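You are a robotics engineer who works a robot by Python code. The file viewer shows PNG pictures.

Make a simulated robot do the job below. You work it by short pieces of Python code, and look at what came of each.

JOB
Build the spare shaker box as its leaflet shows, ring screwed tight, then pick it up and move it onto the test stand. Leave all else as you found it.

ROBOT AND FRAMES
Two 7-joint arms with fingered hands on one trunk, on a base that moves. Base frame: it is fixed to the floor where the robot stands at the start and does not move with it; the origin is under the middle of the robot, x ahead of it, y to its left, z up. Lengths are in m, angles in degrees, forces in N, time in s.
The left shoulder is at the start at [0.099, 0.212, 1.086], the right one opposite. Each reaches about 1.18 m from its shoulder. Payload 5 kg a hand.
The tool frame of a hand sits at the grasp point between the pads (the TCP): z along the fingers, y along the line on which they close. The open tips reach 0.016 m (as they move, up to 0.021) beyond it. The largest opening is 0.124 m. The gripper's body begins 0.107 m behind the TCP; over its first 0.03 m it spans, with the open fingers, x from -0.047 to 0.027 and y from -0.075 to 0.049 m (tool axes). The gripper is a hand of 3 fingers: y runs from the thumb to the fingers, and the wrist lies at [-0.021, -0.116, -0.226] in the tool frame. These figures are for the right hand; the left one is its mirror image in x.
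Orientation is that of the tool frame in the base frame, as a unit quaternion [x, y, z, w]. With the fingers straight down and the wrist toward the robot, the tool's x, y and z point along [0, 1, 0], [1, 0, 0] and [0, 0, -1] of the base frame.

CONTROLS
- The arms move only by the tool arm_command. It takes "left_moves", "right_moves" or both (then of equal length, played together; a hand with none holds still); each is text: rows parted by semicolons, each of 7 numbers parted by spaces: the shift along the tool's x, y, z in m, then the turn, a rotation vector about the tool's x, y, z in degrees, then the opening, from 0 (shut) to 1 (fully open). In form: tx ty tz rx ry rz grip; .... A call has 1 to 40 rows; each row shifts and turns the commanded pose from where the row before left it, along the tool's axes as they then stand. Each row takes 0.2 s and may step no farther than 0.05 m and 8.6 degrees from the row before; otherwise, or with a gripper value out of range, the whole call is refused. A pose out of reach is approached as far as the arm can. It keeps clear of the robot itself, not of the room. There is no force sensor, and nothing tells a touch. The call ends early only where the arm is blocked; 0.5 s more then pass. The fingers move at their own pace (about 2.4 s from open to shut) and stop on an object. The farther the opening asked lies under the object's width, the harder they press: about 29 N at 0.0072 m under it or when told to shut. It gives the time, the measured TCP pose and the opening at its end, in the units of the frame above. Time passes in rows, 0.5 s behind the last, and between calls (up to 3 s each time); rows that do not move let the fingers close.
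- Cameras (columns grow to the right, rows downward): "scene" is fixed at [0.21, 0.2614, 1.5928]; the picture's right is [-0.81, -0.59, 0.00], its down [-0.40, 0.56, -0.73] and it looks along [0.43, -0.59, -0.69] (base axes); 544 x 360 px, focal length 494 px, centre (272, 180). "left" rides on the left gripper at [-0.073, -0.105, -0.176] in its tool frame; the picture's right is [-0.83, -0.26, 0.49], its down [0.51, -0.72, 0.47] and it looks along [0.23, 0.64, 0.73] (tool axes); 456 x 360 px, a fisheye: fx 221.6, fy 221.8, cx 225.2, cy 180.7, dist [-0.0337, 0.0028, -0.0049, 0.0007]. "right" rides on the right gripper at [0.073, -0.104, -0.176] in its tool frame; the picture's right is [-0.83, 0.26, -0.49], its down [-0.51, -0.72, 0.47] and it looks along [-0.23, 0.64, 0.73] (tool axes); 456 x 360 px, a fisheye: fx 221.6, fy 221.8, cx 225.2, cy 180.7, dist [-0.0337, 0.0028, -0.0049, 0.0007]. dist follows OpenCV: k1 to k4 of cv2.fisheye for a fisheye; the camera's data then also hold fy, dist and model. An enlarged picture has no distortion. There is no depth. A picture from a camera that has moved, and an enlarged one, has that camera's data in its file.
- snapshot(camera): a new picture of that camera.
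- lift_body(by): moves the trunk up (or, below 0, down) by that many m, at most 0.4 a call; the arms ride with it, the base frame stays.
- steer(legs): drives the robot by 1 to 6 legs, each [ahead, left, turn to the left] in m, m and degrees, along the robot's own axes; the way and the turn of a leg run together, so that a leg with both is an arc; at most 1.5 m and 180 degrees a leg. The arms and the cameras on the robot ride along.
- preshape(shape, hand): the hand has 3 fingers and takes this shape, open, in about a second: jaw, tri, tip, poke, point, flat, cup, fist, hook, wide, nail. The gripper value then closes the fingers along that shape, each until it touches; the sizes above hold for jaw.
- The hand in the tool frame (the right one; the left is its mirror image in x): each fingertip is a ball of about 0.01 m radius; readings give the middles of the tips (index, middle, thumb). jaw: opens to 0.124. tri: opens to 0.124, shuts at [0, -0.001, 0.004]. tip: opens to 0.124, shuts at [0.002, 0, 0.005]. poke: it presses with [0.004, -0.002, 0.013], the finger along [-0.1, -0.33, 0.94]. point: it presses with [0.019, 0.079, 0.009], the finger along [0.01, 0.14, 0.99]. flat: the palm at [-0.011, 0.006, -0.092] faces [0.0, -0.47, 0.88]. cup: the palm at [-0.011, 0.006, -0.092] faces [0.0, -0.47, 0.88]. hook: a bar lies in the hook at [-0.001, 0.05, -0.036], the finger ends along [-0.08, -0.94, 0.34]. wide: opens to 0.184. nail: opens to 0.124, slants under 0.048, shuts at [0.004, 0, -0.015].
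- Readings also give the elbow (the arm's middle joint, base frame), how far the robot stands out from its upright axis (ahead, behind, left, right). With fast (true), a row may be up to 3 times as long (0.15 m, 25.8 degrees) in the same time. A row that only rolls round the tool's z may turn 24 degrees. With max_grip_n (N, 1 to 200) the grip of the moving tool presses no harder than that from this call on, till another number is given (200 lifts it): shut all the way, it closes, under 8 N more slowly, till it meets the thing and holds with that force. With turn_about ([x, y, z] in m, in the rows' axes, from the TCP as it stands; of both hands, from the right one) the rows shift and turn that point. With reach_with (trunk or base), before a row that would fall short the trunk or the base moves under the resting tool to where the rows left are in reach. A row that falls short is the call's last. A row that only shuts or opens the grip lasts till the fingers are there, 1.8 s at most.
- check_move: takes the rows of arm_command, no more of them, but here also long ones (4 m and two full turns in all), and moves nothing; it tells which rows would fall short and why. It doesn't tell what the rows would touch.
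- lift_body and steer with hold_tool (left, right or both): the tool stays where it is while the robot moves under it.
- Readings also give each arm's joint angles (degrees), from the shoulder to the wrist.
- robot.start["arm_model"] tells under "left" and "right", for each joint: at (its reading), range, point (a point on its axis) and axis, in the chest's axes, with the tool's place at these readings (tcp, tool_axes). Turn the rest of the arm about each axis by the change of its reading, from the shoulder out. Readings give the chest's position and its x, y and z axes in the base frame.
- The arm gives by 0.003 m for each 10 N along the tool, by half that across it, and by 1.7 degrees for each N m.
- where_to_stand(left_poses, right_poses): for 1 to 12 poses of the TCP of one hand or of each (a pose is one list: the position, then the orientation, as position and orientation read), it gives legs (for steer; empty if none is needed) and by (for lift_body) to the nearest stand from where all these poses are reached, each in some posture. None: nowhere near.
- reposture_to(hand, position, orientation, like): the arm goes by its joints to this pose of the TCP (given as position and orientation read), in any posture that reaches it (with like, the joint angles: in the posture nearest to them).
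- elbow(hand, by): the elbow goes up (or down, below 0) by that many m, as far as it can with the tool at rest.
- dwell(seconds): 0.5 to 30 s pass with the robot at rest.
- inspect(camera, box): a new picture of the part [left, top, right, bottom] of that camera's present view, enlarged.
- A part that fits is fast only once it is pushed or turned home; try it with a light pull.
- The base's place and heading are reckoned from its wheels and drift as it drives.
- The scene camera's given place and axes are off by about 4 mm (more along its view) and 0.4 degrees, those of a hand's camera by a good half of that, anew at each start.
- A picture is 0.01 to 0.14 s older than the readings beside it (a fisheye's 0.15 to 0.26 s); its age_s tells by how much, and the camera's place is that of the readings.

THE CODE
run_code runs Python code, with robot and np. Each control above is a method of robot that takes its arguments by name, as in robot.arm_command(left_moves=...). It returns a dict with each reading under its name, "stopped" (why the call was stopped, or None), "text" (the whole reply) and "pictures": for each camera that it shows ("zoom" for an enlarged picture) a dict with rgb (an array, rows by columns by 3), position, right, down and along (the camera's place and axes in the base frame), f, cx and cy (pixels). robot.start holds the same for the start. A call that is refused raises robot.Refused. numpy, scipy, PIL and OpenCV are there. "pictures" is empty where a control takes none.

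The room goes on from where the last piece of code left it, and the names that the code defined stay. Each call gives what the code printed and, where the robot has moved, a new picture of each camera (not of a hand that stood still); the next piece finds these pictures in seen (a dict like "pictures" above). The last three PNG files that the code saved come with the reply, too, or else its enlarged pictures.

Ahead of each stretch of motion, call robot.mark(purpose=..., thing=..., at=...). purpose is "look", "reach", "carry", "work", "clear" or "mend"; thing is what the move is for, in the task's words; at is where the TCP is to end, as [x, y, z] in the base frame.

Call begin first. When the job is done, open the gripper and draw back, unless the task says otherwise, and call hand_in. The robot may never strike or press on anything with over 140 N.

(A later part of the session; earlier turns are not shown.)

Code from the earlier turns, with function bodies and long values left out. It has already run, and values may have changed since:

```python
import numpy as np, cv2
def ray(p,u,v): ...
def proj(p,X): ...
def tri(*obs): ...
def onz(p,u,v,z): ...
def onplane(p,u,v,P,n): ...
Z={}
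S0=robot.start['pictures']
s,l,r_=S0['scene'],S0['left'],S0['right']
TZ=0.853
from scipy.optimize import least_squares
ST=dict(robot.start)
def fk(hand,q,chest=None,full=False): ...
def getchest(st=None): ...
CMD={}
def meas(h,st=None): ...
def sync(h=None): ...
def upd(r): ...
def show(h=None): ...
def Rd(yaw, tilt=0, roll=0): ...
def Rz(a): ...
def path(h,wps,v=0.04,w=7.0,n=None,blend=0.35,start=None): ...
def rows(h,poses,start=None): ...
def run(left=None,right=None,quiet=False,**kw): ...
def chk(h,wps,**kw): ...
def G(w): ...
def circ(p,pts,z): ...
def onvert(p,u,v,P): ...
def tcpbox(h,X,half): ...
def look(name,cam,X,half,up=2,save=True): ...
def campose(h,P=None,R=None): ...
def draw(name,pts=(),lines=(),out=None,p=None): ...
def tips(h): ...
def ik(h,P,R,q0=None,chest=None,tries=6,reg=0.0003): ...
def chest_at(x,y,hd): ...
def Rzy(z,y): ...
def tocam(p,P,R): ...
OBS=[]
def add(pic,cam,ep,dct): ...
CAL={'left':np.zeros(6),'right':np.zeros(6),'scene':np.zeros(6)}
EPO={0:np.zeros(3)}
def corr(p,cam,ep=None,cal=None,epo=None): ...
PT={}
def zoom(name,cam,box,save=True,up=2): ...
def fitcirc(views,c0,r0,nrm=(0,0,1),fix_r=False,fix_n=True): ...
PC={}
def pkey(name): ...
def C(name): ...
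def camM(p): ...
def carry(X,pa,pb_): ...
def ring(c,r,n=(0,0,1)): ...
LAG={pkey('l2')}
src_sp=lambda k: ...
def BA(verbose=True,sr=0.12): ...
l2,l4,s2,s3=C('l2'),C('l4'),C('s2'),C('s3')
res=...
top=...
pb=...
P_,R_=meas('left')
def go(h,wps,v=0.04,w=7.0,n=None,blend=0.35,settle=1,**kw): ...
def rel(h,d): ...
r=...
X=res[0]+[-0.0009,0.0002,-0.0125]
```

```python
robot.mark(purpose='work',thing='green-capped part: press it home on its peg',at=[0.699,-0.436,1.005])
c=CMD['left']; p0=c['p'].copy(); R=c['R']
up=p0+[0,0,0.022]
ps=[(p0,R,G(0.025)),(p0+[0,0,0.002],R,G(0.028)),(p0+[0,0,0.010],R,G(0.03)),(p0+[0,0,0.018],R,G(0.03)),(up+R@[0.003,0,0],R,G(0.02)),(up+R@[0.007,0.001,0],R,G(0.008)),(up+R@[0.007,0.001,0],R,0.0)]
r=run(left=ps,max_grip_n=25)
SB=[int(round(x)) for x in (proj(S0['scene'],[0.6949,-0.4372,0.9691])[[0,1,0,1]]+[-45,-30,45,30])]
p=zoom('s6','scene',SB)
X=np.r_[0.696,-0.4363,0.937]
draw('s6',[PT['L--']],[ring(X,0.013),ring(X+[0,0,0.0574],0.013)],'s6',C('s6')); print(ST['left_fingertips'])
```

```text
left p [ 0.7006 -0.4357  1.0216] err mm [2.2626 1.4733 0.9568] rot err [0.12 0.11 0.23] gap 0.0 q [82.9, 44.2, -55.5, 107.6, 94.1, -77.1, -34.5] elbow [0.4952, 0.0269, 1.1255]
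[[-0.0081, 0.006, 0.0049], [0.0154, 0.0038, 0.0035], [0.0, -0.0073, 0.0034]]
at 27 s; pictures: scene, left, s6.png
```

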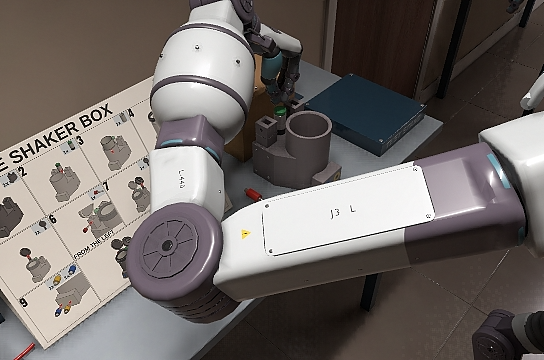

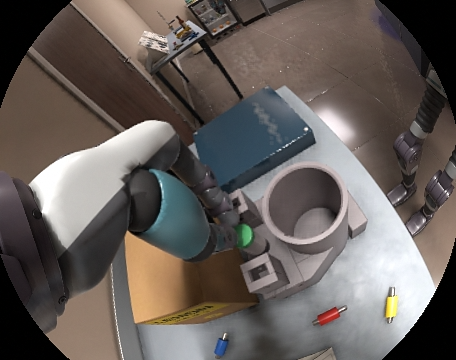

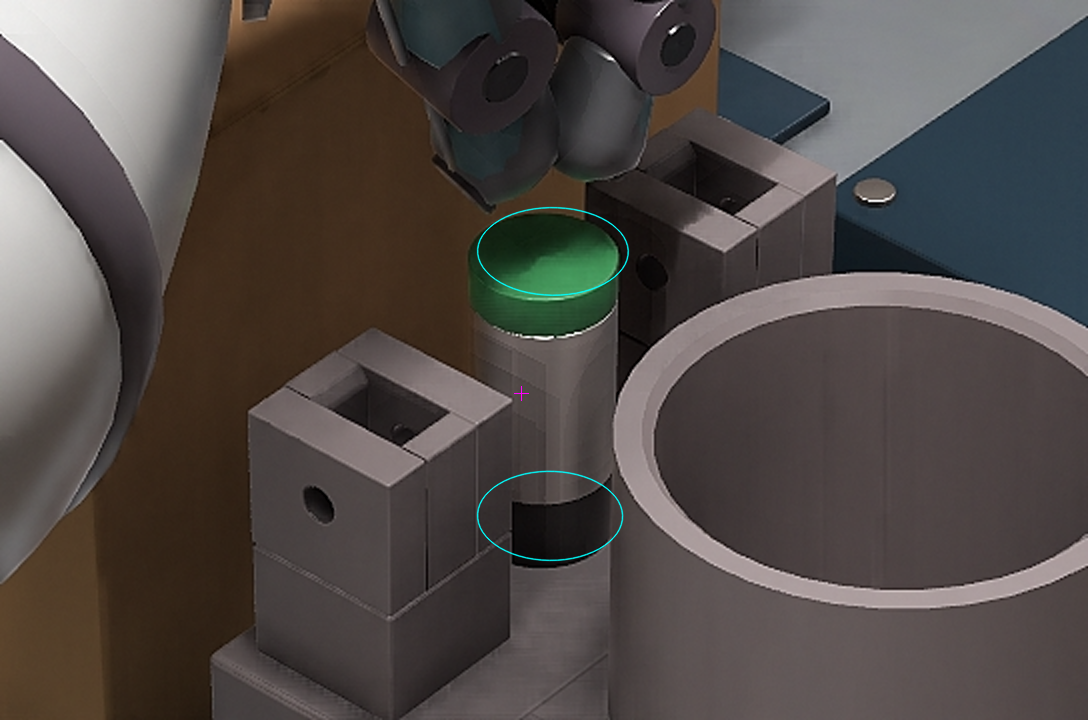

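```python
r=go('left',[(rel('left',[-0.001,0.001,-0.008]),None,None),(rel('left',[-0.001,0.001,-0.018]),None,None)],v=0.005,settle=1)
p=zoom('s7','scene',SB); print(ST['left_fingertips'])
draw('s7',[PT['L--']],[ring(X,0.013),ring(X+[0,0,0.0574],0.013)],'s7',C('s7'))
```

```text
left p [ 0.6988 -0.4349  1.0105] err mm [1.4626 1.2733 7.8568] rot err [-0.22  0.13  0.34] gap 0.0 q [82.0, 44.6, -56.4, 107.4, 93.8, -75.7, -35.4] elbow [0.4939, 0.0301, 1.1216]
[[-0.0073, 0.0054, 0.0053], [0.0151, 0.0026, 0.003], [0.0003, -0.0058, 0.002]]
at 29 s; pictures: scene, left, s7.png
```

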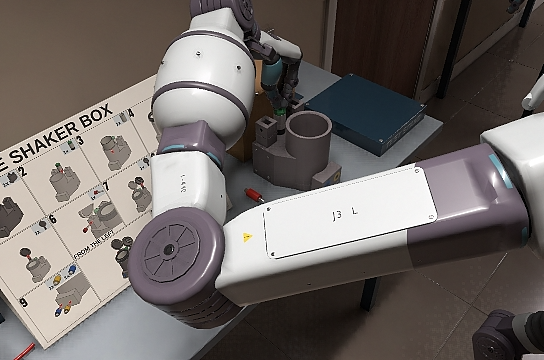

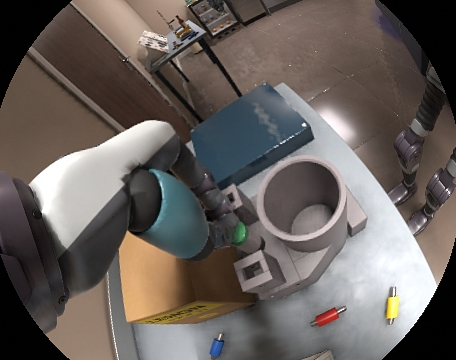

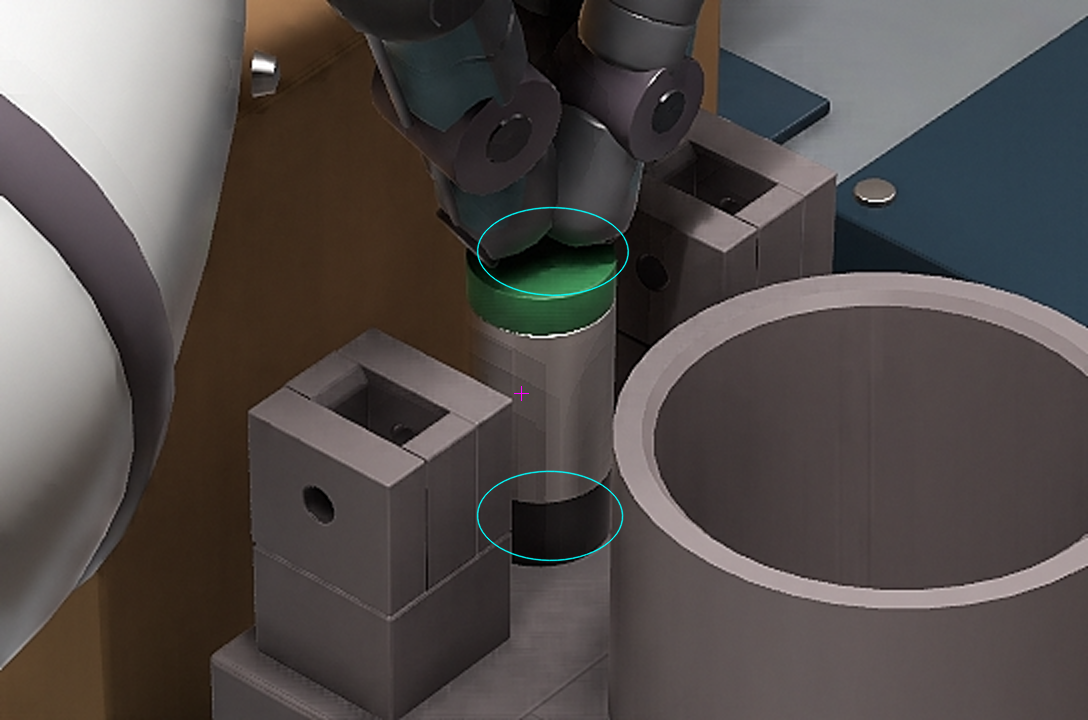

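```python
r=go('left',[(rel('left',[0.0016,0.0011,0.003]),None,None)],n=2,settle=1)
p=zoom('s8','scene',SB); print(ST['left_fingertips'])
def shift(n1,n2,box):
    A=cv2.cvtColor(Z[n1]['rgb'],cv2.COLOR_RGB2GRAY).astype(np.float32);B=cv2.cvtColor(Z[n2]['rgb'],cv2.COLOR_RGB2GRAY).astype(np.float32)
    x0,y0,x1,y1=box; m=25
    sc=cv2.matchTemplate(B[y0-m:y1+m,x0-m:x1+m],A[y0:y1,x0:x1],cv2.TM_CCOEFF_NORMED); j,i=np.unravel_index(sc.argmax(),sc.shape)
    sub=lambda a,b,c:0.5*(a-c)/(a-2*b+c)
    try: return np.array([i-m+sub(*sc[j,i-1:i+2]),j-m+sub(*sc[j-1:j+2,i])]).round(2),round(float(sc.max()),3)
    except Exception: return (i-m,j-m),sc.max()
for pr in (('s6','s7'),('s7','s8')):
    print(pr,'cap',shift(*pr,(470,305,610,350)),'foot',shift(*pr,(520,480,605,575)),'socket',shift(*pr,(260,440,450,600)),'tube',shift(*pr,(640,450,900,620)))
```

```text
left p [ 0.699  -0.4348  1.0106] err mm [0.0626 0.2733 4.9568] rot err [-0.1   0.24  0.34] gap 0.0 q [82.1, 44.6, -56.4, 107.4, 93.9, -75.9, -35.4] elbow [0.4914, 0.0322, 1.1208]
[[-0.0073, 0.0054, 0.0053], [0.0151, 0.0026, 0.003], [0.0003, -0.0058, 0.002]]
('s6', 's7') cap (array([-1.08, -1.71]), 0.791) foot (array([-1.35, -1.86]), 0.986) socket (array([ 0.01, -0.  ]), 0.996) tube (array([-0.,  0.]), 0.999)
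('s7', 's8') cap (array([-0.24, -0.09]), 0.977) foot (array([-0.11, -0.03]), 0.998) socket (array([-0.04,  0.  ]), 0.997) tube (array([ 0.02, -0.02]), 0.999)
at 29 s; pictures: scene, s8.png
```

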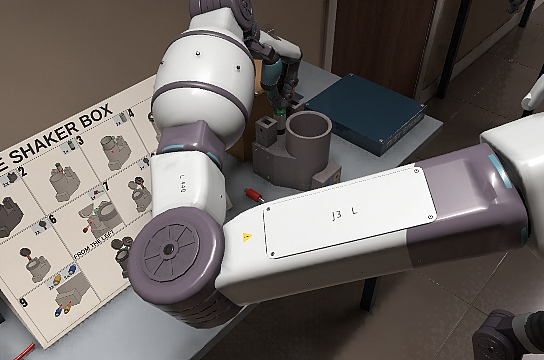

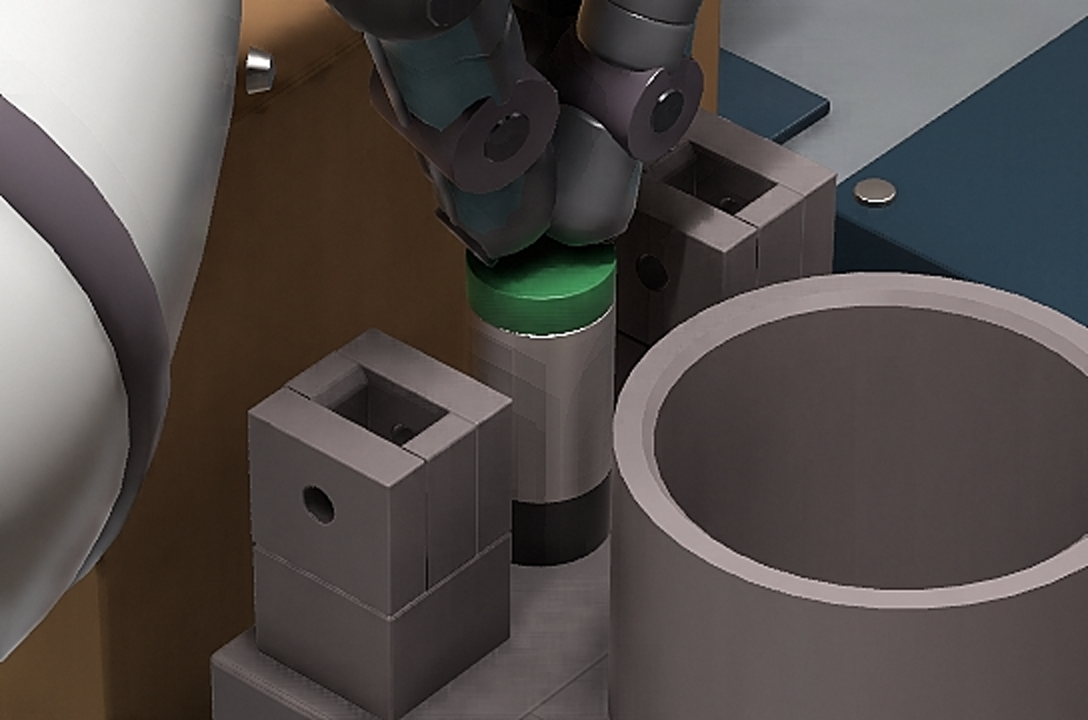

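```python
cc=C('c')
cupb=fitcirc([(cc,[(252,530),(275,568),(310,592),(340,600),(362,588)])],[0.98,-0.245,0.853],0.037,fix_r=True)
cupt=fitcirc([(cc,[(313,310),(332,290),(385,307),(428,350),(437,375),(415,386),(370,368),(330,338)])],[0.98,-0.245,0.99],0.038,fix_r=True)
print(cupb,cupt,circ(cc,[(252,530),(275,568),(310,592),(340,600),(362,588)],0.853)[:2],sep='\n')
for z in (0.98,0.99,1.0,1.01): print(z,circ(cc,[(313,310),(332,290),(385,307),(428,350),(437,375),(415,386),(370,368),(330,338)],z)[:2])
wp=[(rel('left',[0,0,0.06]),None,None),([0.84,-0.42,1.14],Rd(-45),0.6),([0.955,-0.28,1.125],Rd(22),G(0.112))]
chk('left',wp)
q=ST['left_joint angles']
for P,R in (([0.955,-0.28,1.125],Rd(22)),([0.98,-0.245,0.98],Rd(22))):
    print(ik('left',np.array(P),R,q,tries=2))
```

```text
(array([ 0.9986, -0.2362,  0.8427]), np.float64(0.036999999999977363), array([ 0., -0.,  1.]), array([ 0.3, -1.2,  0.5,  0.6, -0.3]))
(array([ 0.9643, -0.2464,  0.988 ]), np.float64(0.038000000000059105), array([-0., -0.,  1.]), array([-2.5, -1.9,  5.6,  1.3, -2.7,  0.6,  2.3,  2.5]))
(array([ 0.9791, -0.2426]), np.float64(0.03595869425215523))
0.98 (array([ 0.9885, -0.2391]), np.float64(0.04100395880094102))
0.99 (array([ 0.9599, -0.248 ]), np.float64(0.039414789570308785))
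1.0 (array([ 0.9312, -0.2569]), np.float64(0.037825620339684334))
1.01 (array([ 0.9026, -0.2659]), np.float64(0.036236451109065634))
every row is in reach
left fingertips at the last pose, as now bent (base frame): [[0.963, -0.284, 1.12], [0.952, -0.265, 1.122], [0.95, -0.281, 1.123]]
(array([115.6638,  43.8637, -87.1869,  88.824 ,  56.7361, -84.1519,  73.6395]), np.float64(4.951959703327398e-06), np.float64(0.017092840485524185), array([0.5372, 0.0177, 1.3107]))
(array([ 99.4786,  44.0327, -79.8384,  83.8427,  45.805 , -76.5149,  71.4932]), np.float64(3.3163497221625537e-06), np.float64(0.011109246349639983), array([0.5287, 0.0201, 1.2116]))
at 29 s; pictures: scene
```

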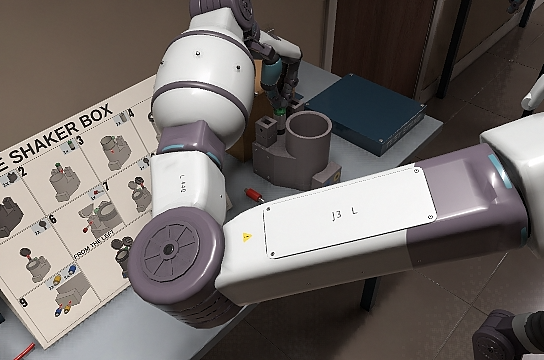

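```python
robot.mark(purpose='reach',thing='steel cup of the shaker box',at=[0.979,-0.243,0.981])
r=go('left',wp,settle=2,max_grip_n=25)
p=look('l6','left',[0.979,-0.243,0.95],60)
p=zoom('s9','scene',[235,95,355,205])
```

```text
left p [ 0.9561 -0.2796  1.1241] err mm [ 1.1  0.4 -0.9] rot err [ 0.06  0.1  -0.14] gap 0.1103 q [98.4, 40.2, -60.5, 88.8, 43.0, -95.3, 64.1] elbow [0.5449, -0.0047, 1.206]
at 34 s; pictures: scene, left, l6.png, s9.png
```

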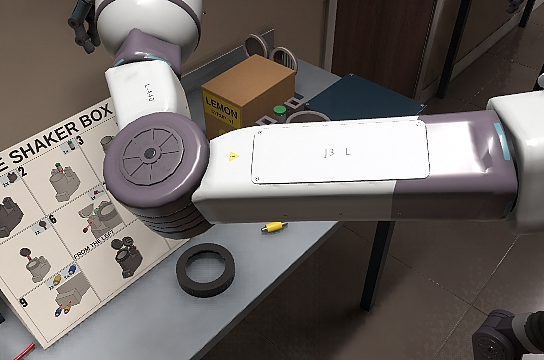

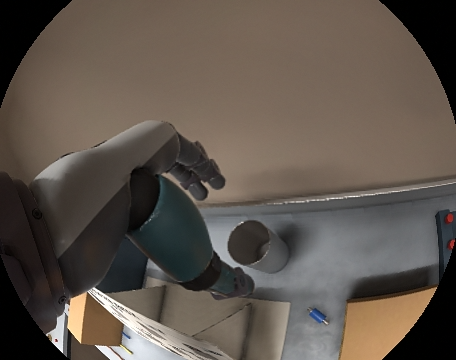

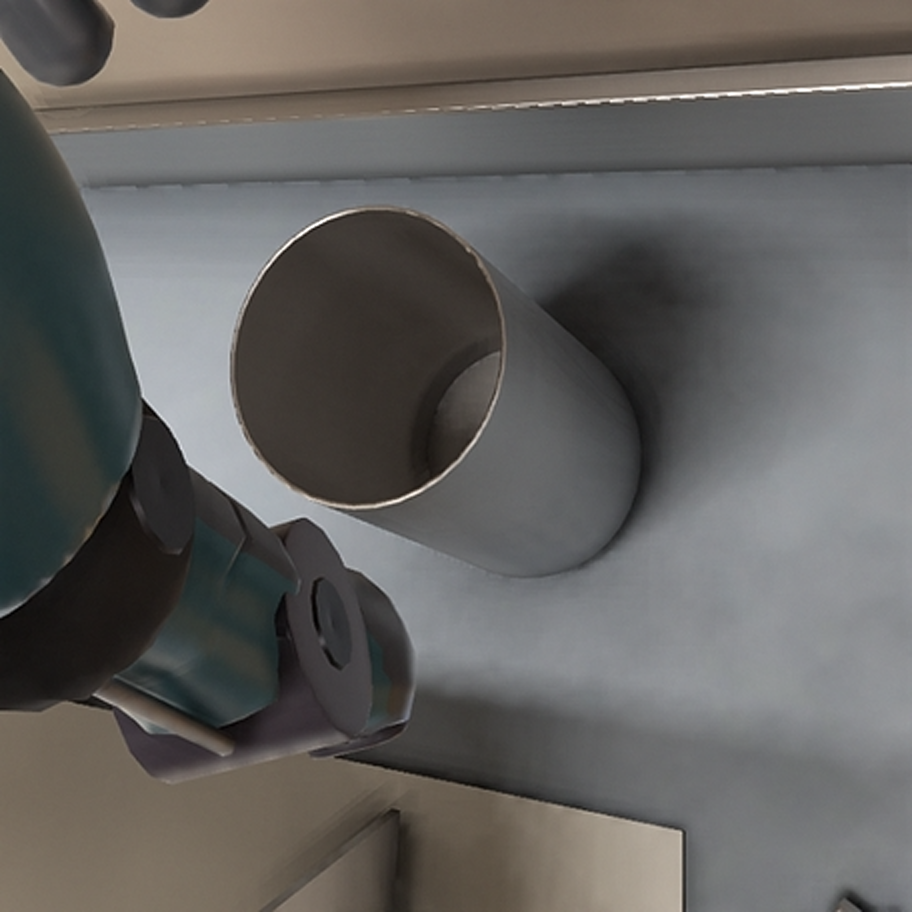

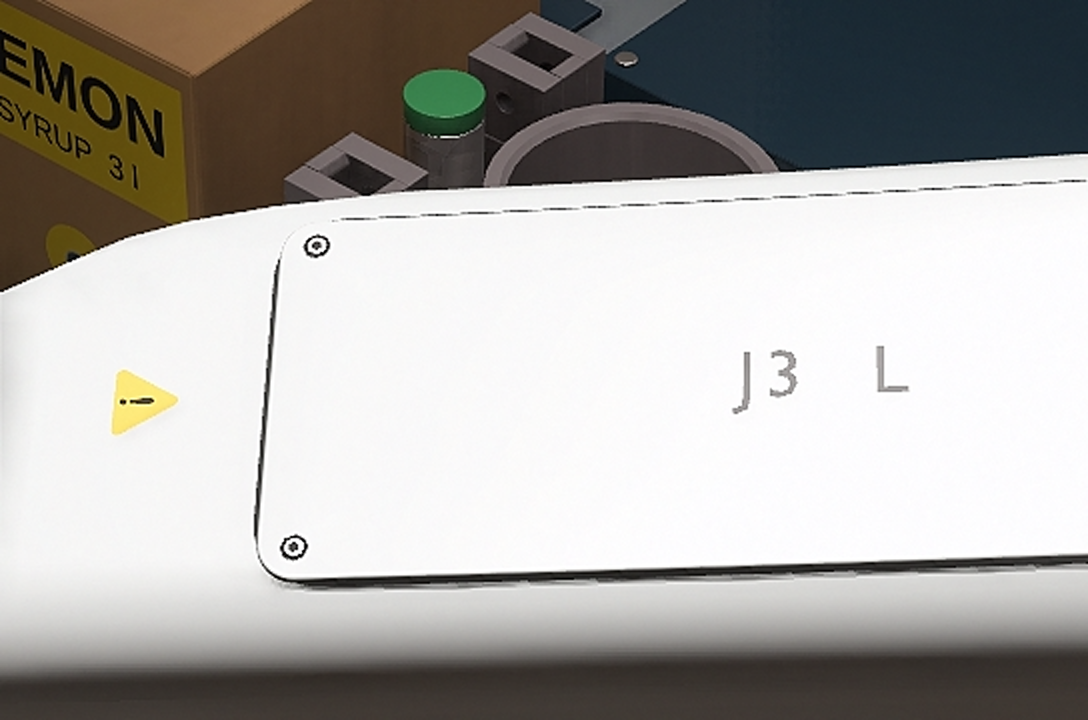

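```python
l6=C('l6')
cupt=fitcirc([(cc,[(313,310),(332,290),(385,307),(428,350),(437,375),(415,386),(370,368),(330,338)]),(l6,[(230,360),(375,206),(506,340),(360,510),(275,250),(465,240),(460,462),(268,467)])],[0.98,-0.245,0.99],0.038)
cupb=fitcirc([(cc,[(252,530),(275,568),(310,592),(340,600),(362,588)]),(l6,[(641,460),(625,520),(580,566),(530,577),(630,405)])],[0.98,-0.245,0.853],0.037)
print(cupt,cupb,sep='\n')
print('splash foot',onz(l6,500,175,TZ),'foot corner',onz(l6,683,831,TZ))
lf=tri((cc,425,82),(corr(l,'left',0),326,39)); print('leaflet corner',lf)
p=zoom('l7','left',[400,180,456,280])
```

```text
(array([ 0.9781, -0.2407,  0.9832]), np.float64(0.038301850671401697), array([-0., -0.,  1.]), array([-3. , -2.7,  5.6,  2.2,  0. ,  2.4,  3. ,  2.6,  0.4, -1.5, -0.9,  1.2,  2.1, -0.6, -0.2, -1.9]))
(array([ 0.9771, -0.2416,  0.854 ]), np.float64(0.035862993313158266), array([-0., -0.,  1.]), array([-1.7, -1.3,  1.1,  2. ,  1.8, -1.5, -2.3,  0.4,  1.8,  1. ]))
splash foot [ 1.0747 -0.2351  0.853 ] foot corner [ 0.8773 -0.2793  0.853 ]
leaflet corner (array([ 0.8368, -0.2765,  1.1159]), array([0.0006, 0.0006]))
at 34 s; pictures: l7.png
```

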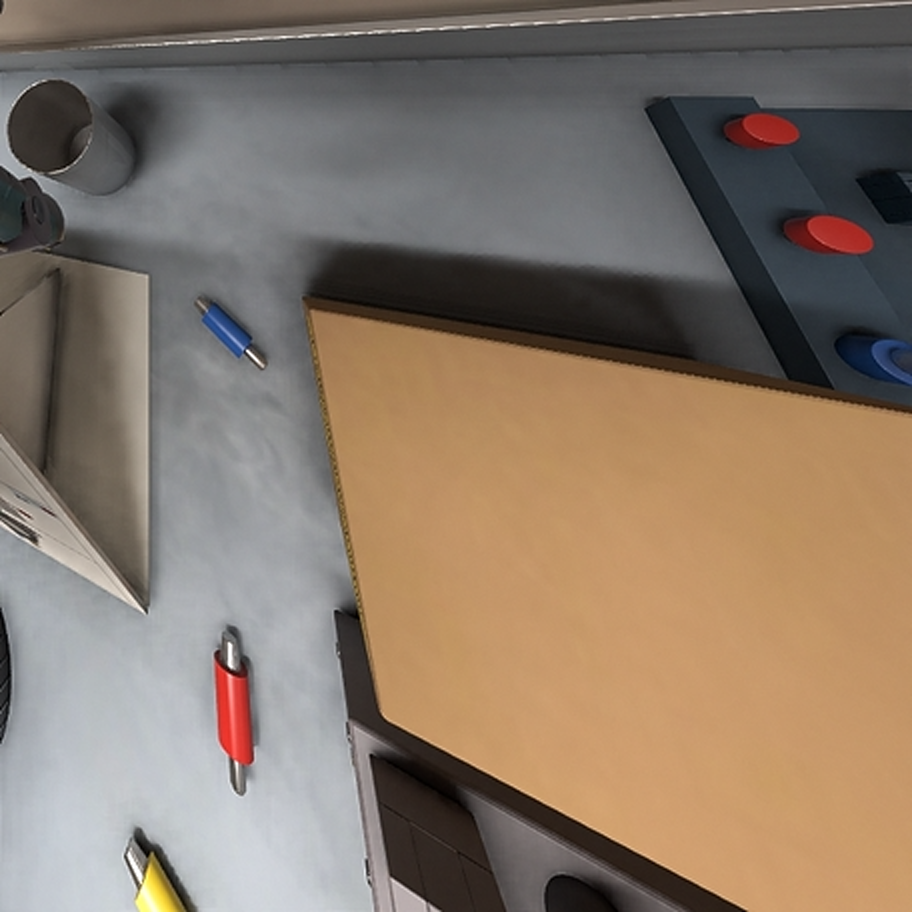

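```python
Rc=Rd(22); T=np.array([0.978,-0.241,0.980])-Rc@[0.002,0,0]
r=go('left',[(T+[0,0,0.07],Rc,G(0.108)),(T,Rc,G(0.098))],v=0.03,settle=2)
p=look('l8','left',[0.978,-0.241,0.97],75); print(ST['left_fingertips'])
draw('l8',tips('left'),[ring(cupt[0],0.0383)],'l8',C('l8'))
```

```text
left p [ 0.9787 -0.2431  0.9802] err mm [-0.0492 -0.2456  0.2   ] rot err [ 0.06  0.1  -0.14] gap 0.0985 q [89.0, 41.8, -62.8, 84.2, 38.0, -82.5, 64.6] elbow [0.5225, 0.0096, 1.1505]
[[-0.0091, 0.0568, 0.0062], [0.0157, 0.0575, 0.0046], [0.0002, -0.0567, 0.0034]]
at 36 s; pictures: scene, left, l8.png
```

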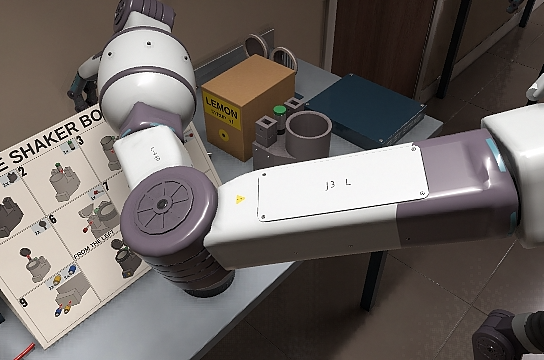

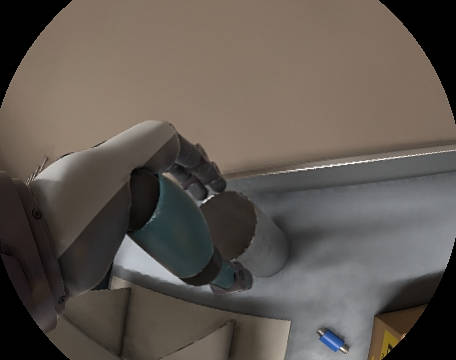

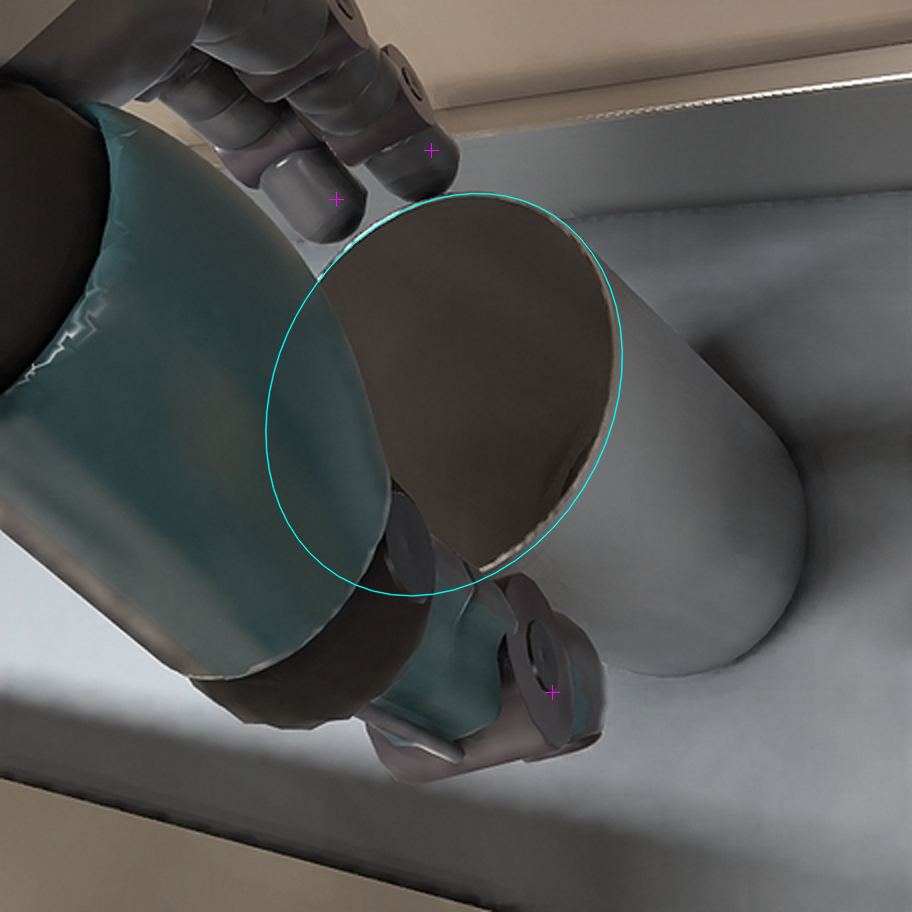

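```python
# housing model from the bundle fit
tube=fitcirc([(C('l2'),[(418,200),(440,305),(520,412),(640,485),(760,501),(860,487),(487,0)]),(C('s2'),[(554,440),(740,332),(925,445),(738,557),(610,365),(870,525)]),(C('l1'),[(254,385),(510,213),(637,295),(380,465)]),(C('b'),[(362,285),(440,223),(679,415),(590,477)])],[0.62,-0.43,0.994],0.046)
Lc=np.mean([PT[k] for k in('L++','L+-','L--','L-+')],0);Rc_=np.mean([PT[k] for k in('R++','R+-','R--','R-+')],0)
yaw0=np.degrees(np.arctan2(*(Lc-Rc_)[[1,0]]))-90
H0=np.array([tube[0][0],tube[0][1],yaw0]); print(tube[:2],H0)
HK=['L++','L+-','L--','L-+','R++','R+-','R--','R-+','Lbot','holeL','holeRi','peg','blue','yel','blk top+','blk top-','blk bot','backbot','sc1','sc2','sc3','sc4','Lseam']
HM={k:Rz(-yaw0)@(PT[k]-[H0[0],H0[1],0]) for k in HK}
for k in HK: print(k,HM[k])
def hw(X,H=None):
    H=HP if H is None else H
    return Rz(H[2])@np.array(X,float)+[H[0],H[1],0]
def fitH(obs,H=None):
    H=HP if H is None else H
    f_=lambda x:np.concatenate([proj(p,hw(HM[k],[x[0]/1000,x[1]/1000,x[2]]))-uv for p,d in obs for k,uv in d.items()])
    s_=least_squares(f_,[H[0]*1000,H[1]*1000,H[2]]); return np.array([s_.x[0]/1000,s_.x[1]/1000,s_.x[2]]),s_.fun.round(1)
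HP=H0.copy()
HP,e_=fitH([(C('s8'),{'L++':(248,412),'L+-':(372,328),'L--':(512,400),'L-+':(390,487),'R+-':(702,110),'R--':(837,175),'R-+':(724,252),'holeL':(318,504),'holeRi':(651,272)})]); print(HP,e_)
c=CMD['left']
r=run(left=[(c['p'],c['R'],0.0)]*2,max_grip_n=15); print(ST['left_fingertips'])
```

```text
(array([ 0.6201, -0.4276,  0.9938]), np.float64(0.046007196373683855)) [ 0.6201 -0.4276 -6.2768]
L++ [0.0901 0.0597 0.9881]
L+- [0.0893 0.0286 0.9889]
L-- [0.0581 0.0284 0.9888]
L-+ [0.0584 0.0596 0.9882]
R++ [ 0.0901 -0.0288  0.9888]
R+- [ 0.0891 -0.0597  0.989 ]
R-- [ 0.0582 -0.0598  0.9883]
R-+ [ 0.0585 -0.0287  0.9883]
Lbot [0.0585 0.0594 0.9374]
holeL [0.0742 0.06   0.9768]
holeRi [ 0.0741 -0.0279  0.9773]
peg [ 0.076  -0.0002  0.9491]
blue [-0.0681  0.0169  0.8802]
yel [-0.068  -0.0172  0.8806]
blk top+ [-0.067   0.0326  0.8974]
blk top- [-0.0674 -0.0332  0.898 ]
blk bot [-0.0676  0.0332  0.8522]
backbot [0.0939 0.0667 0.8533]
sc1 [0.0853 0.0666 0.9229]
sc2 [0.0506 0.0663 0.9224]
sc3 [0.085  0.067  0.8656]
sc4 [0.0504 0.0662 0.8642]
Lseam [0.0579 0.0376 0.9891]
[ 0.6206 -0.4264 -5.2918] [-0.2  0.4  1.9 -0.2  0.2 -0.2 -1.3  0.2 -0.6 -1.9 -0.4  0.7  0.4  0.4 -0.2  0.5  0.2  0. ]
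left p [ 0.9787 -0.2429  0.9798] err mm [-0.0492 -0.0456 -0.2   ] rot err [ 0.06  0.1  -0.14] gap 0.0682 q [89.0, 41.8, -62.8, 84.2, 38.1, -82.5, 64.6] elbow [0.5228, 0.0078, 1.15]
[[-0.009, 0.0438, 0.005], [0.0162, 0.0433, 0.005], [0.0003, -0.0459, 0.0041]]
at 38 s; pictures: scene, left
```

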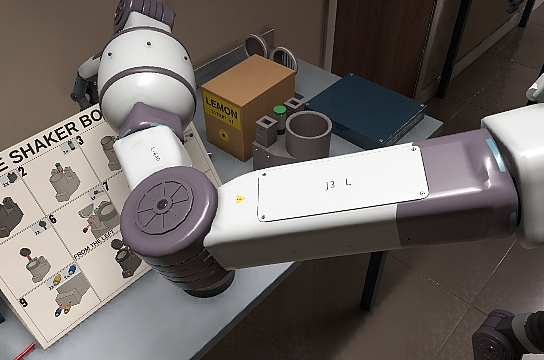

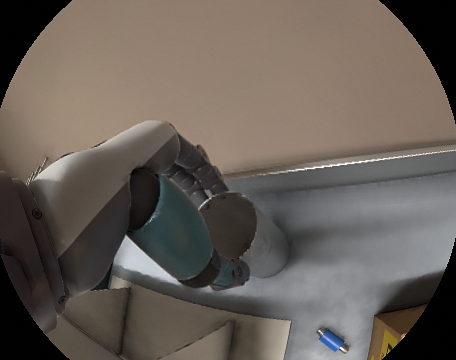

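```python
for sname,sy in (('L',0.0442),('R',-0.0442)):
    for a_,sx in (('+',1),('-',-1)):
        for b_,s2_ in (('+',1),('-',-1)):
            HM[sname+a_+b_]=np.array([0.074+sx*0.0156,sy+s2_*0.0155,0.9886])
HM['holeL']=np.array([0.074,0.0597,0.977]);HM['holeRi']=np.array([0.074,-0.0287,0.977]);HM['holeR']=np.array([0.074,-0.0597,0.977]);HM['holeLi']=np.array([0.074,0.0287,0.977])
HM['blue']=np.array([-0.068,0.017,0.8804]);HM['yel']=np.array([-0.068,-0.017,0.8804])
robot.mark(purpose='carry',thing='steel cup into the tube of the shaker box',at=[0.6206,-0.4264,1.01])
Rp=Rd(-55); CUPT=np.array([0.002,0.0,0.127])
T=np.r_[HP[:2],1.008]-Rp@CUPT
wp=[(rel('left',[-0.005,-0.01,0.19]),None,None),([0.86,-0.40,1.175],Rd(-5),None),(T+[0.01,0,0.025],Rd(-52),None),(T,Rp,None)]
chk('left',wp)
r=go('left',wp,v=0.035,settle=2)
p=look('l9','left',np.r_[HP[:2],1.0],60)
p=look('s10','scene',np.r_[HP[:2],1.03],55)
```

```text
every row is in reach
left fingertips at the last pose, as now bent (base frame): [[0.638, -0.469, 1.131], [0.658, -0.453, 1.131], [0.594, -0.39, 1.132]]
left p [ 0.6187 -0.4268  1.1354] err mm [-0.3056  0.7673  0.4   ] rot err [-0.21  0.29  0.02] gap 0.0673 q [89.2, 51.6, -52.1, 131.4, 75.9, -80.0, 24.8] elbow [0.4756, 0.0738, 1.1822]
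at 43 s; pictures: scene, left, l9.png, s10.png
```

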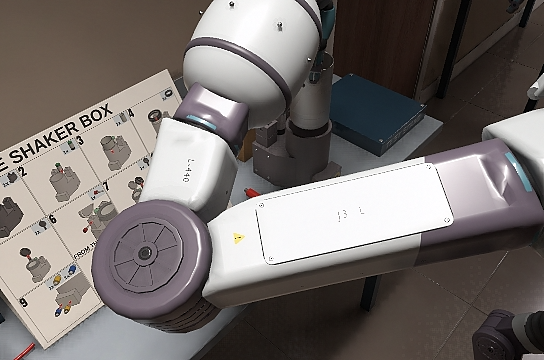

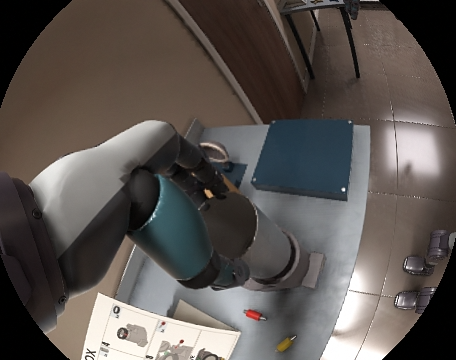

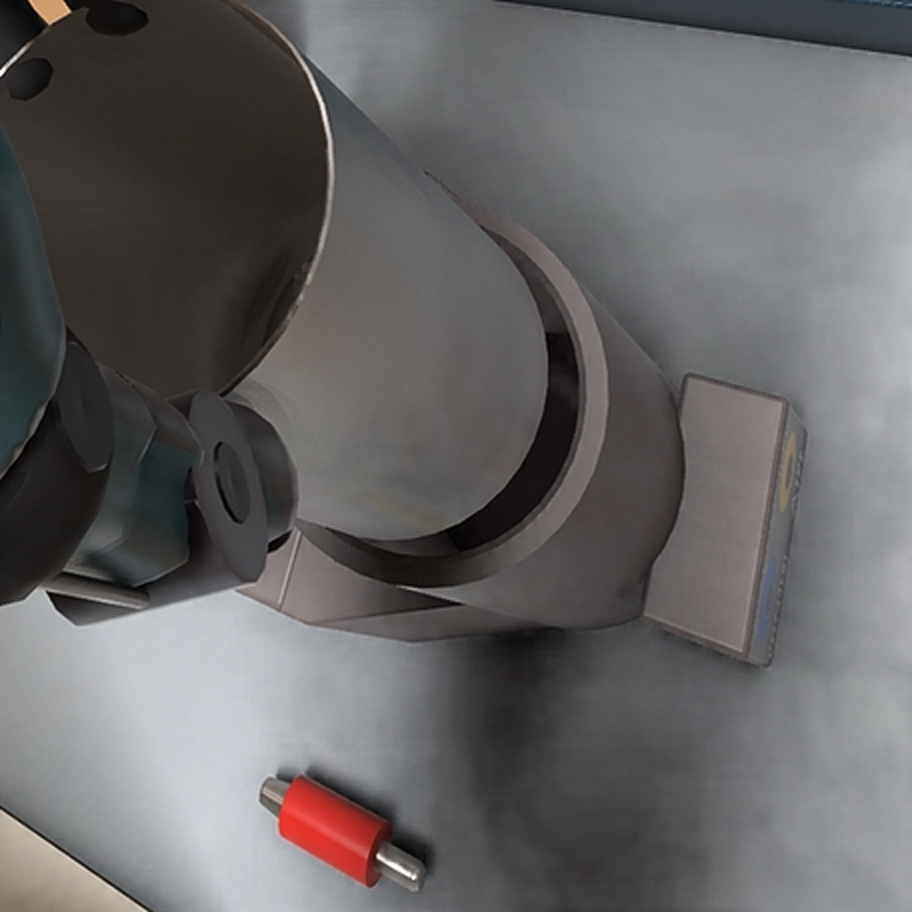

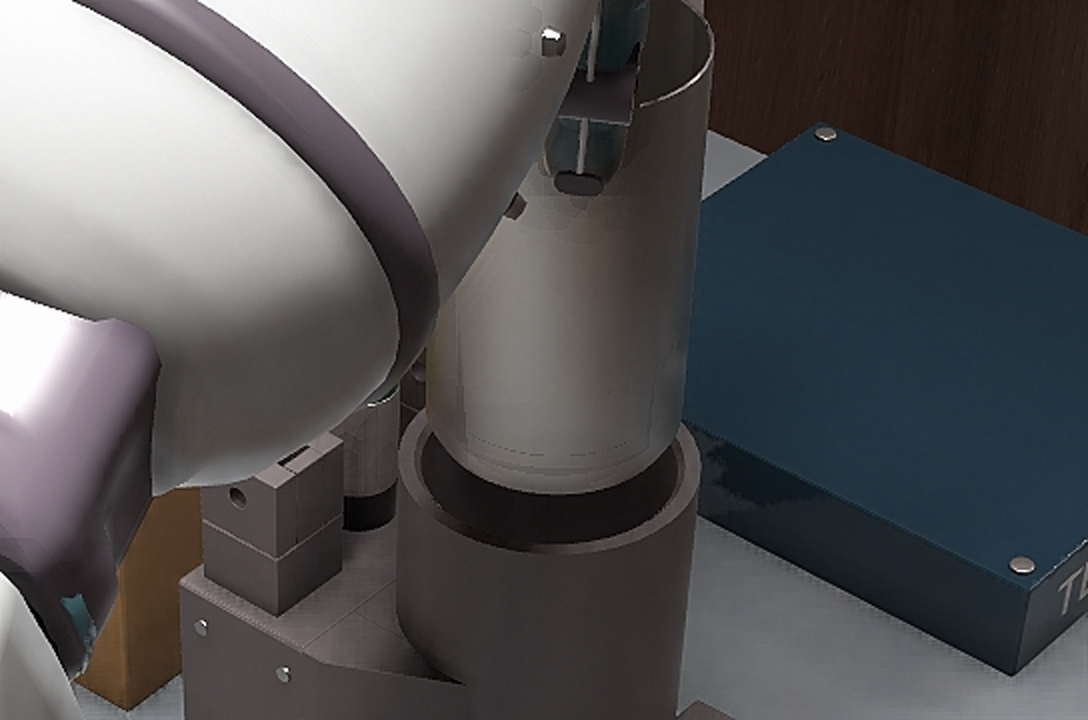

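```python
l9,s10=C('l9'),C('s10')
rim=fitcirc([(l9,[(333,170),(322,100),(290,43),(240,5),(317,265),(275,345),(228,392),(5,70)]),(s10,[(714,45),(700,75),(660,100),(700,15)])],[0.62,-0.427,1.138],0.0383,fix_r=True)
foot=fitcirc([(l9,[(548,360),(535,440),(490,500),(440,532),(390,540),(335,528),(525,280)]),(s10,[(560,494),(620,485),(665,455),(500,484),(450,455)])],[0.62,-0.427,1.012],0.035)
tb=fitcirc([(l9,[(608,385),(595,310),(545,245),(585,485),(530,555),(440,586),(370,578)])],np.r_[HP[:2],0.9938],0.046,fix_r=True)
print(rim,foot,tb,sep='\n'); print(circ(l9,[(608,385),(595,310),(545,245),(585,485),(530,555),(440,586),(370,578)],0.9938)[:2], circ(s10,[(398,465),(701,470),(550,553),(450,530),(660,525)],0.9938)[:2])
P_,R_=meas('left'); B=P_+R_@CUPT
L=[ring(B+[0,0,0.003],0.035),ring(B+[0,0,0.13],0.0383),ring(np.r_[HP[:2],0.9938],0.046)]
draw('l9',[],L,'o1',l9);draw('s10',[],L,'o2',s10)
```

```text
(array([ 0.6202, -0.425 ,  1.1376]), np.float64(0.038296550851778764), array([ 0., -0.,  1.]), array([-0.5,  0.4,  0.4, -1.2, -0.5,  0.2, -1.6, -4.2,  1.1, -1.2, -1.5,  1.3]))
(array([ 0.6204, -0.4264,  1.0107]), np.float64(0.0380590530982327), array([-0., -0.,  1.]), array([-0.7, -0.1, -2. ,  0.6,  0.7,  0.9,  0.8,  1.4,  1.8, -0.4, -0.1, -2.4]))
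(array([ 0.6189, -0.4266,  0.9954]), np.float64(0.045999999999845775), array([ 0., -0.,  1.]), array([-0.5,  2.9, -1.6, -1.8,  1.4, -0.8,  0.5]))
(array([ 0.6194, -0.4268]), np.float64(0.04617985563315869)) (array([ 0.6214, -0.4269]), np.float64(0.046202913620359734))
at 43 s; pictures: o1.png, o2.png
```

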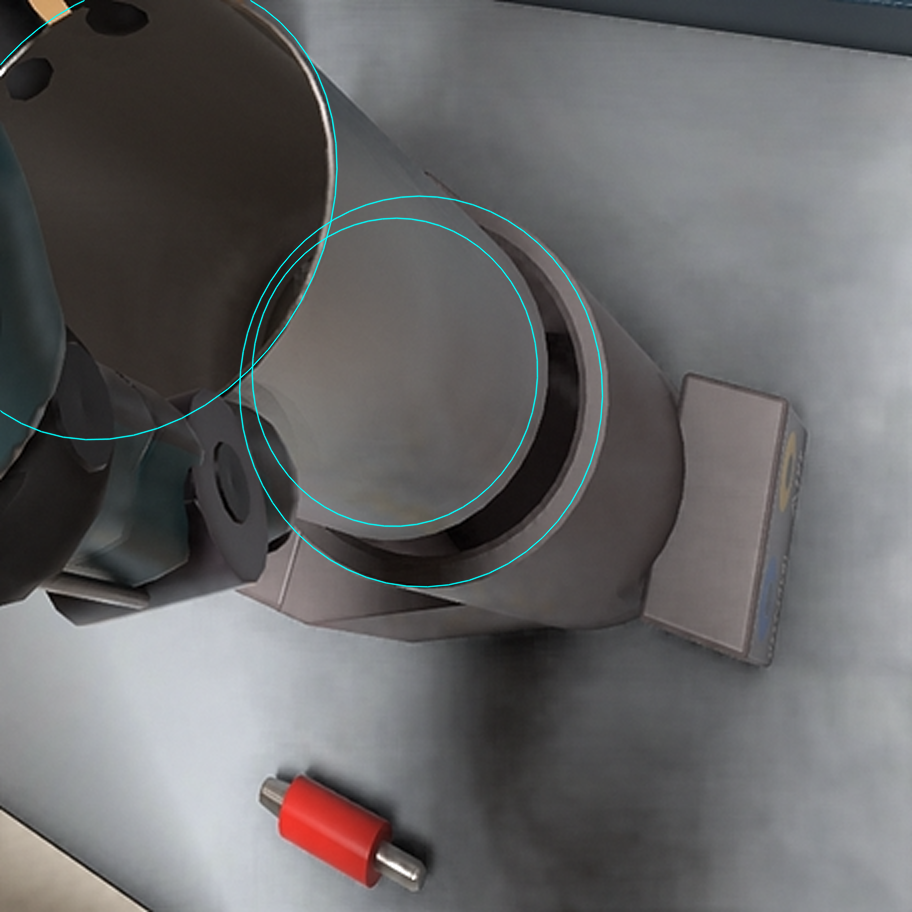

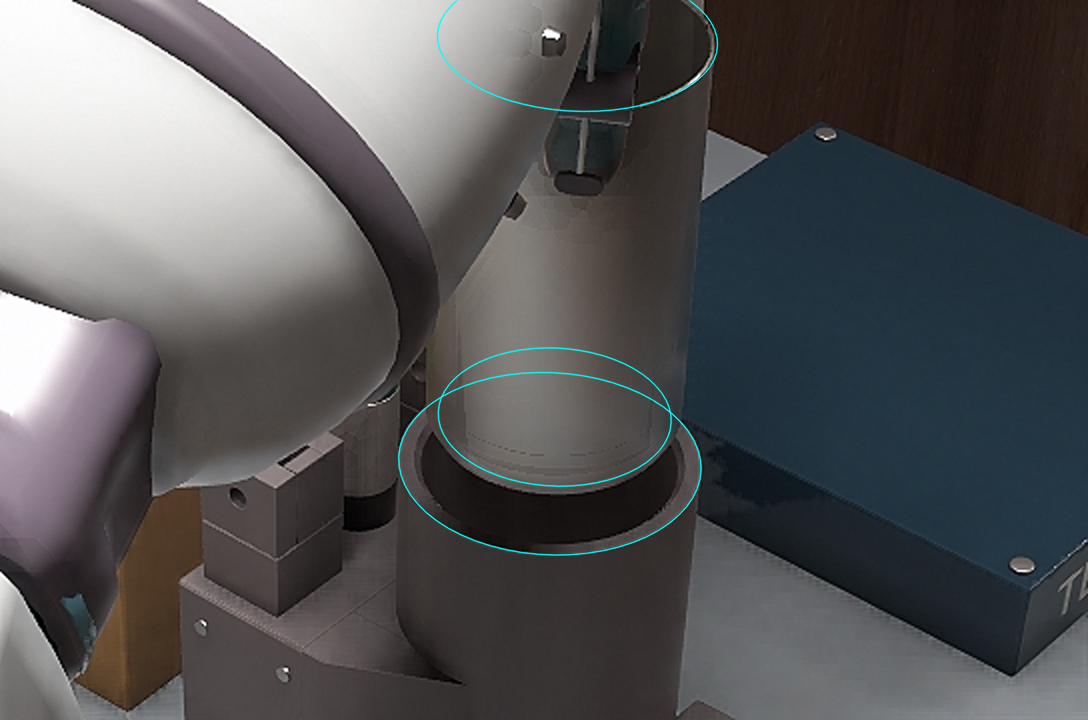

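```python
l2=C('l2')
for z in (0.86,0.865,0.87,0.875,0.88): print(z,circ(l2,[(664,370),(680,290),(720,240),(780,202),(850,186),(672,435)],z)[:2])
r=go('left',[(rel('left',[0,-0.0004,-0.03]),None,None),(rel('left',[0,-0.0015,-0.122]),None,None)],v=0.014,settle=2)
p=look('l10','left',np.r_[HP[:2],0.98],70)
p=look('s11','scene',np.r_[HP[:2],1.0],50); print(ST['left_fingertips'])
```

```text
0.86 (array([ 0.6209, -0.4329]), np.float64(0.03973640773447531))
0.865 (array([ 0.621 , -0.4315]), np.float64(0.03920663389887729))
0.87 (array([ 0.6211, -0.43  ]), np.float64(0.03867686006325752))
0.875 (array([ 0.6211, -0.4285]), np.float64(0.03814708622764857))
0.88 (array([ 0.6212, -0.427 ]), np.float64(0.03761731239204795))
left p [ 0.6183 -0.4278  1.0134] err mm [-0.7056  1.2673  0.4   ] rot err [-0.21  0.29  0.06] gap 0.0673 q [78.2, 53.5, -57.6, 131.8, 63.6, -71.1, 22.8] elbow [0.44, 0.0874, 1.125]
[[-0.0083, 0.0434, 0.0049], [0.0151, 0.0414, 0.0046], [0.0, -0.0477, 0.0042]]
at 45 s; pictures: scene, left, l10.png, s11.png
```

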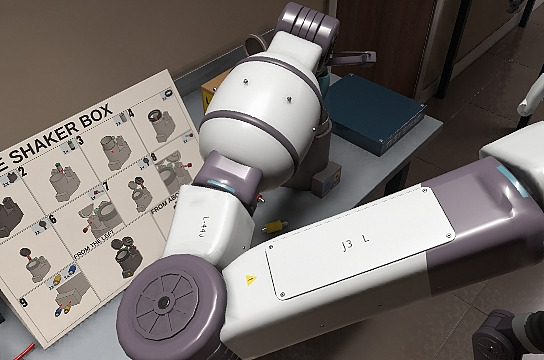

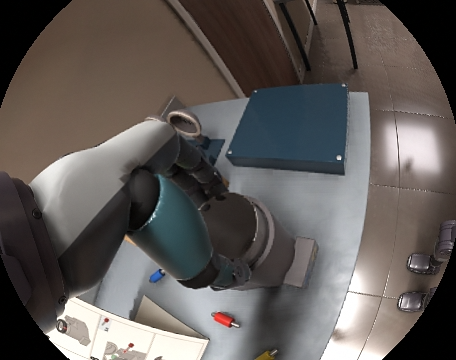

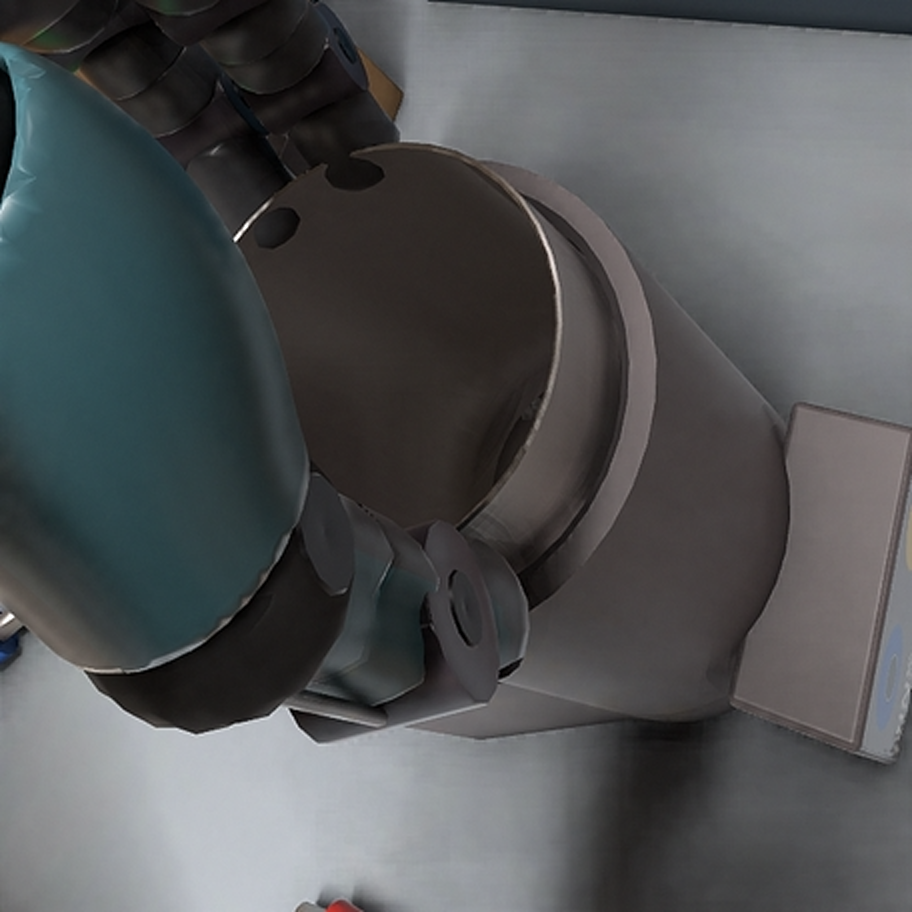

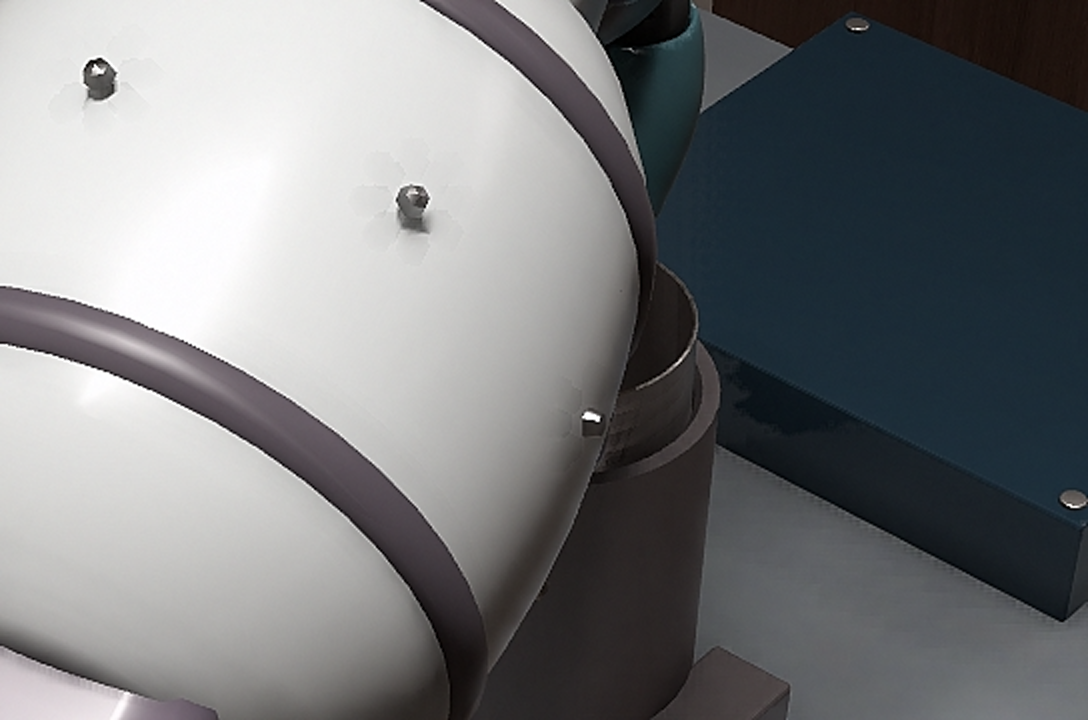

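```python
c=CMD['left']; p0=c['p']+[0,0,-0.0015]; R=c['R']
ps=[(p0,R,0.0),(p0,R,G(0.074)),(p0,R,G(0.078)),(p0+[0,0,0.008],R,G(0.078)),(p0+[0,0,0.02],R,G(0.07)),(p0+[0,0,0.024],R,G(0.058)),(p0+[0,0,0.024],R,G(0.058))]
r=run(left=ps)
p=look('l11','left',np.r_[HP[:2],0.99],65)
p=look('s12','scene',np.r_[HP[:2],1.0],50); print(ST['left_fingertips'])
```

```text
left p [ 0.6193 -0.4291  1.0363] err mm [ 0.2944 -0.0327  0.8   ] rot err [-0.21  0.29  0.06] gap 0.06 q [80.0, 53.1, -56.5, 132.0, 65.8, -72.8, 23.1] elbow [0.4483, 0.0861, 1.1403]
[[-0.0076, 0.0384, 0.0053], [0.0153, 0.039, 0.0049], [0.0002, -0.0399, 0.0038]]
at 48 s; pictures: scene, left, l11.png, s12.png
```

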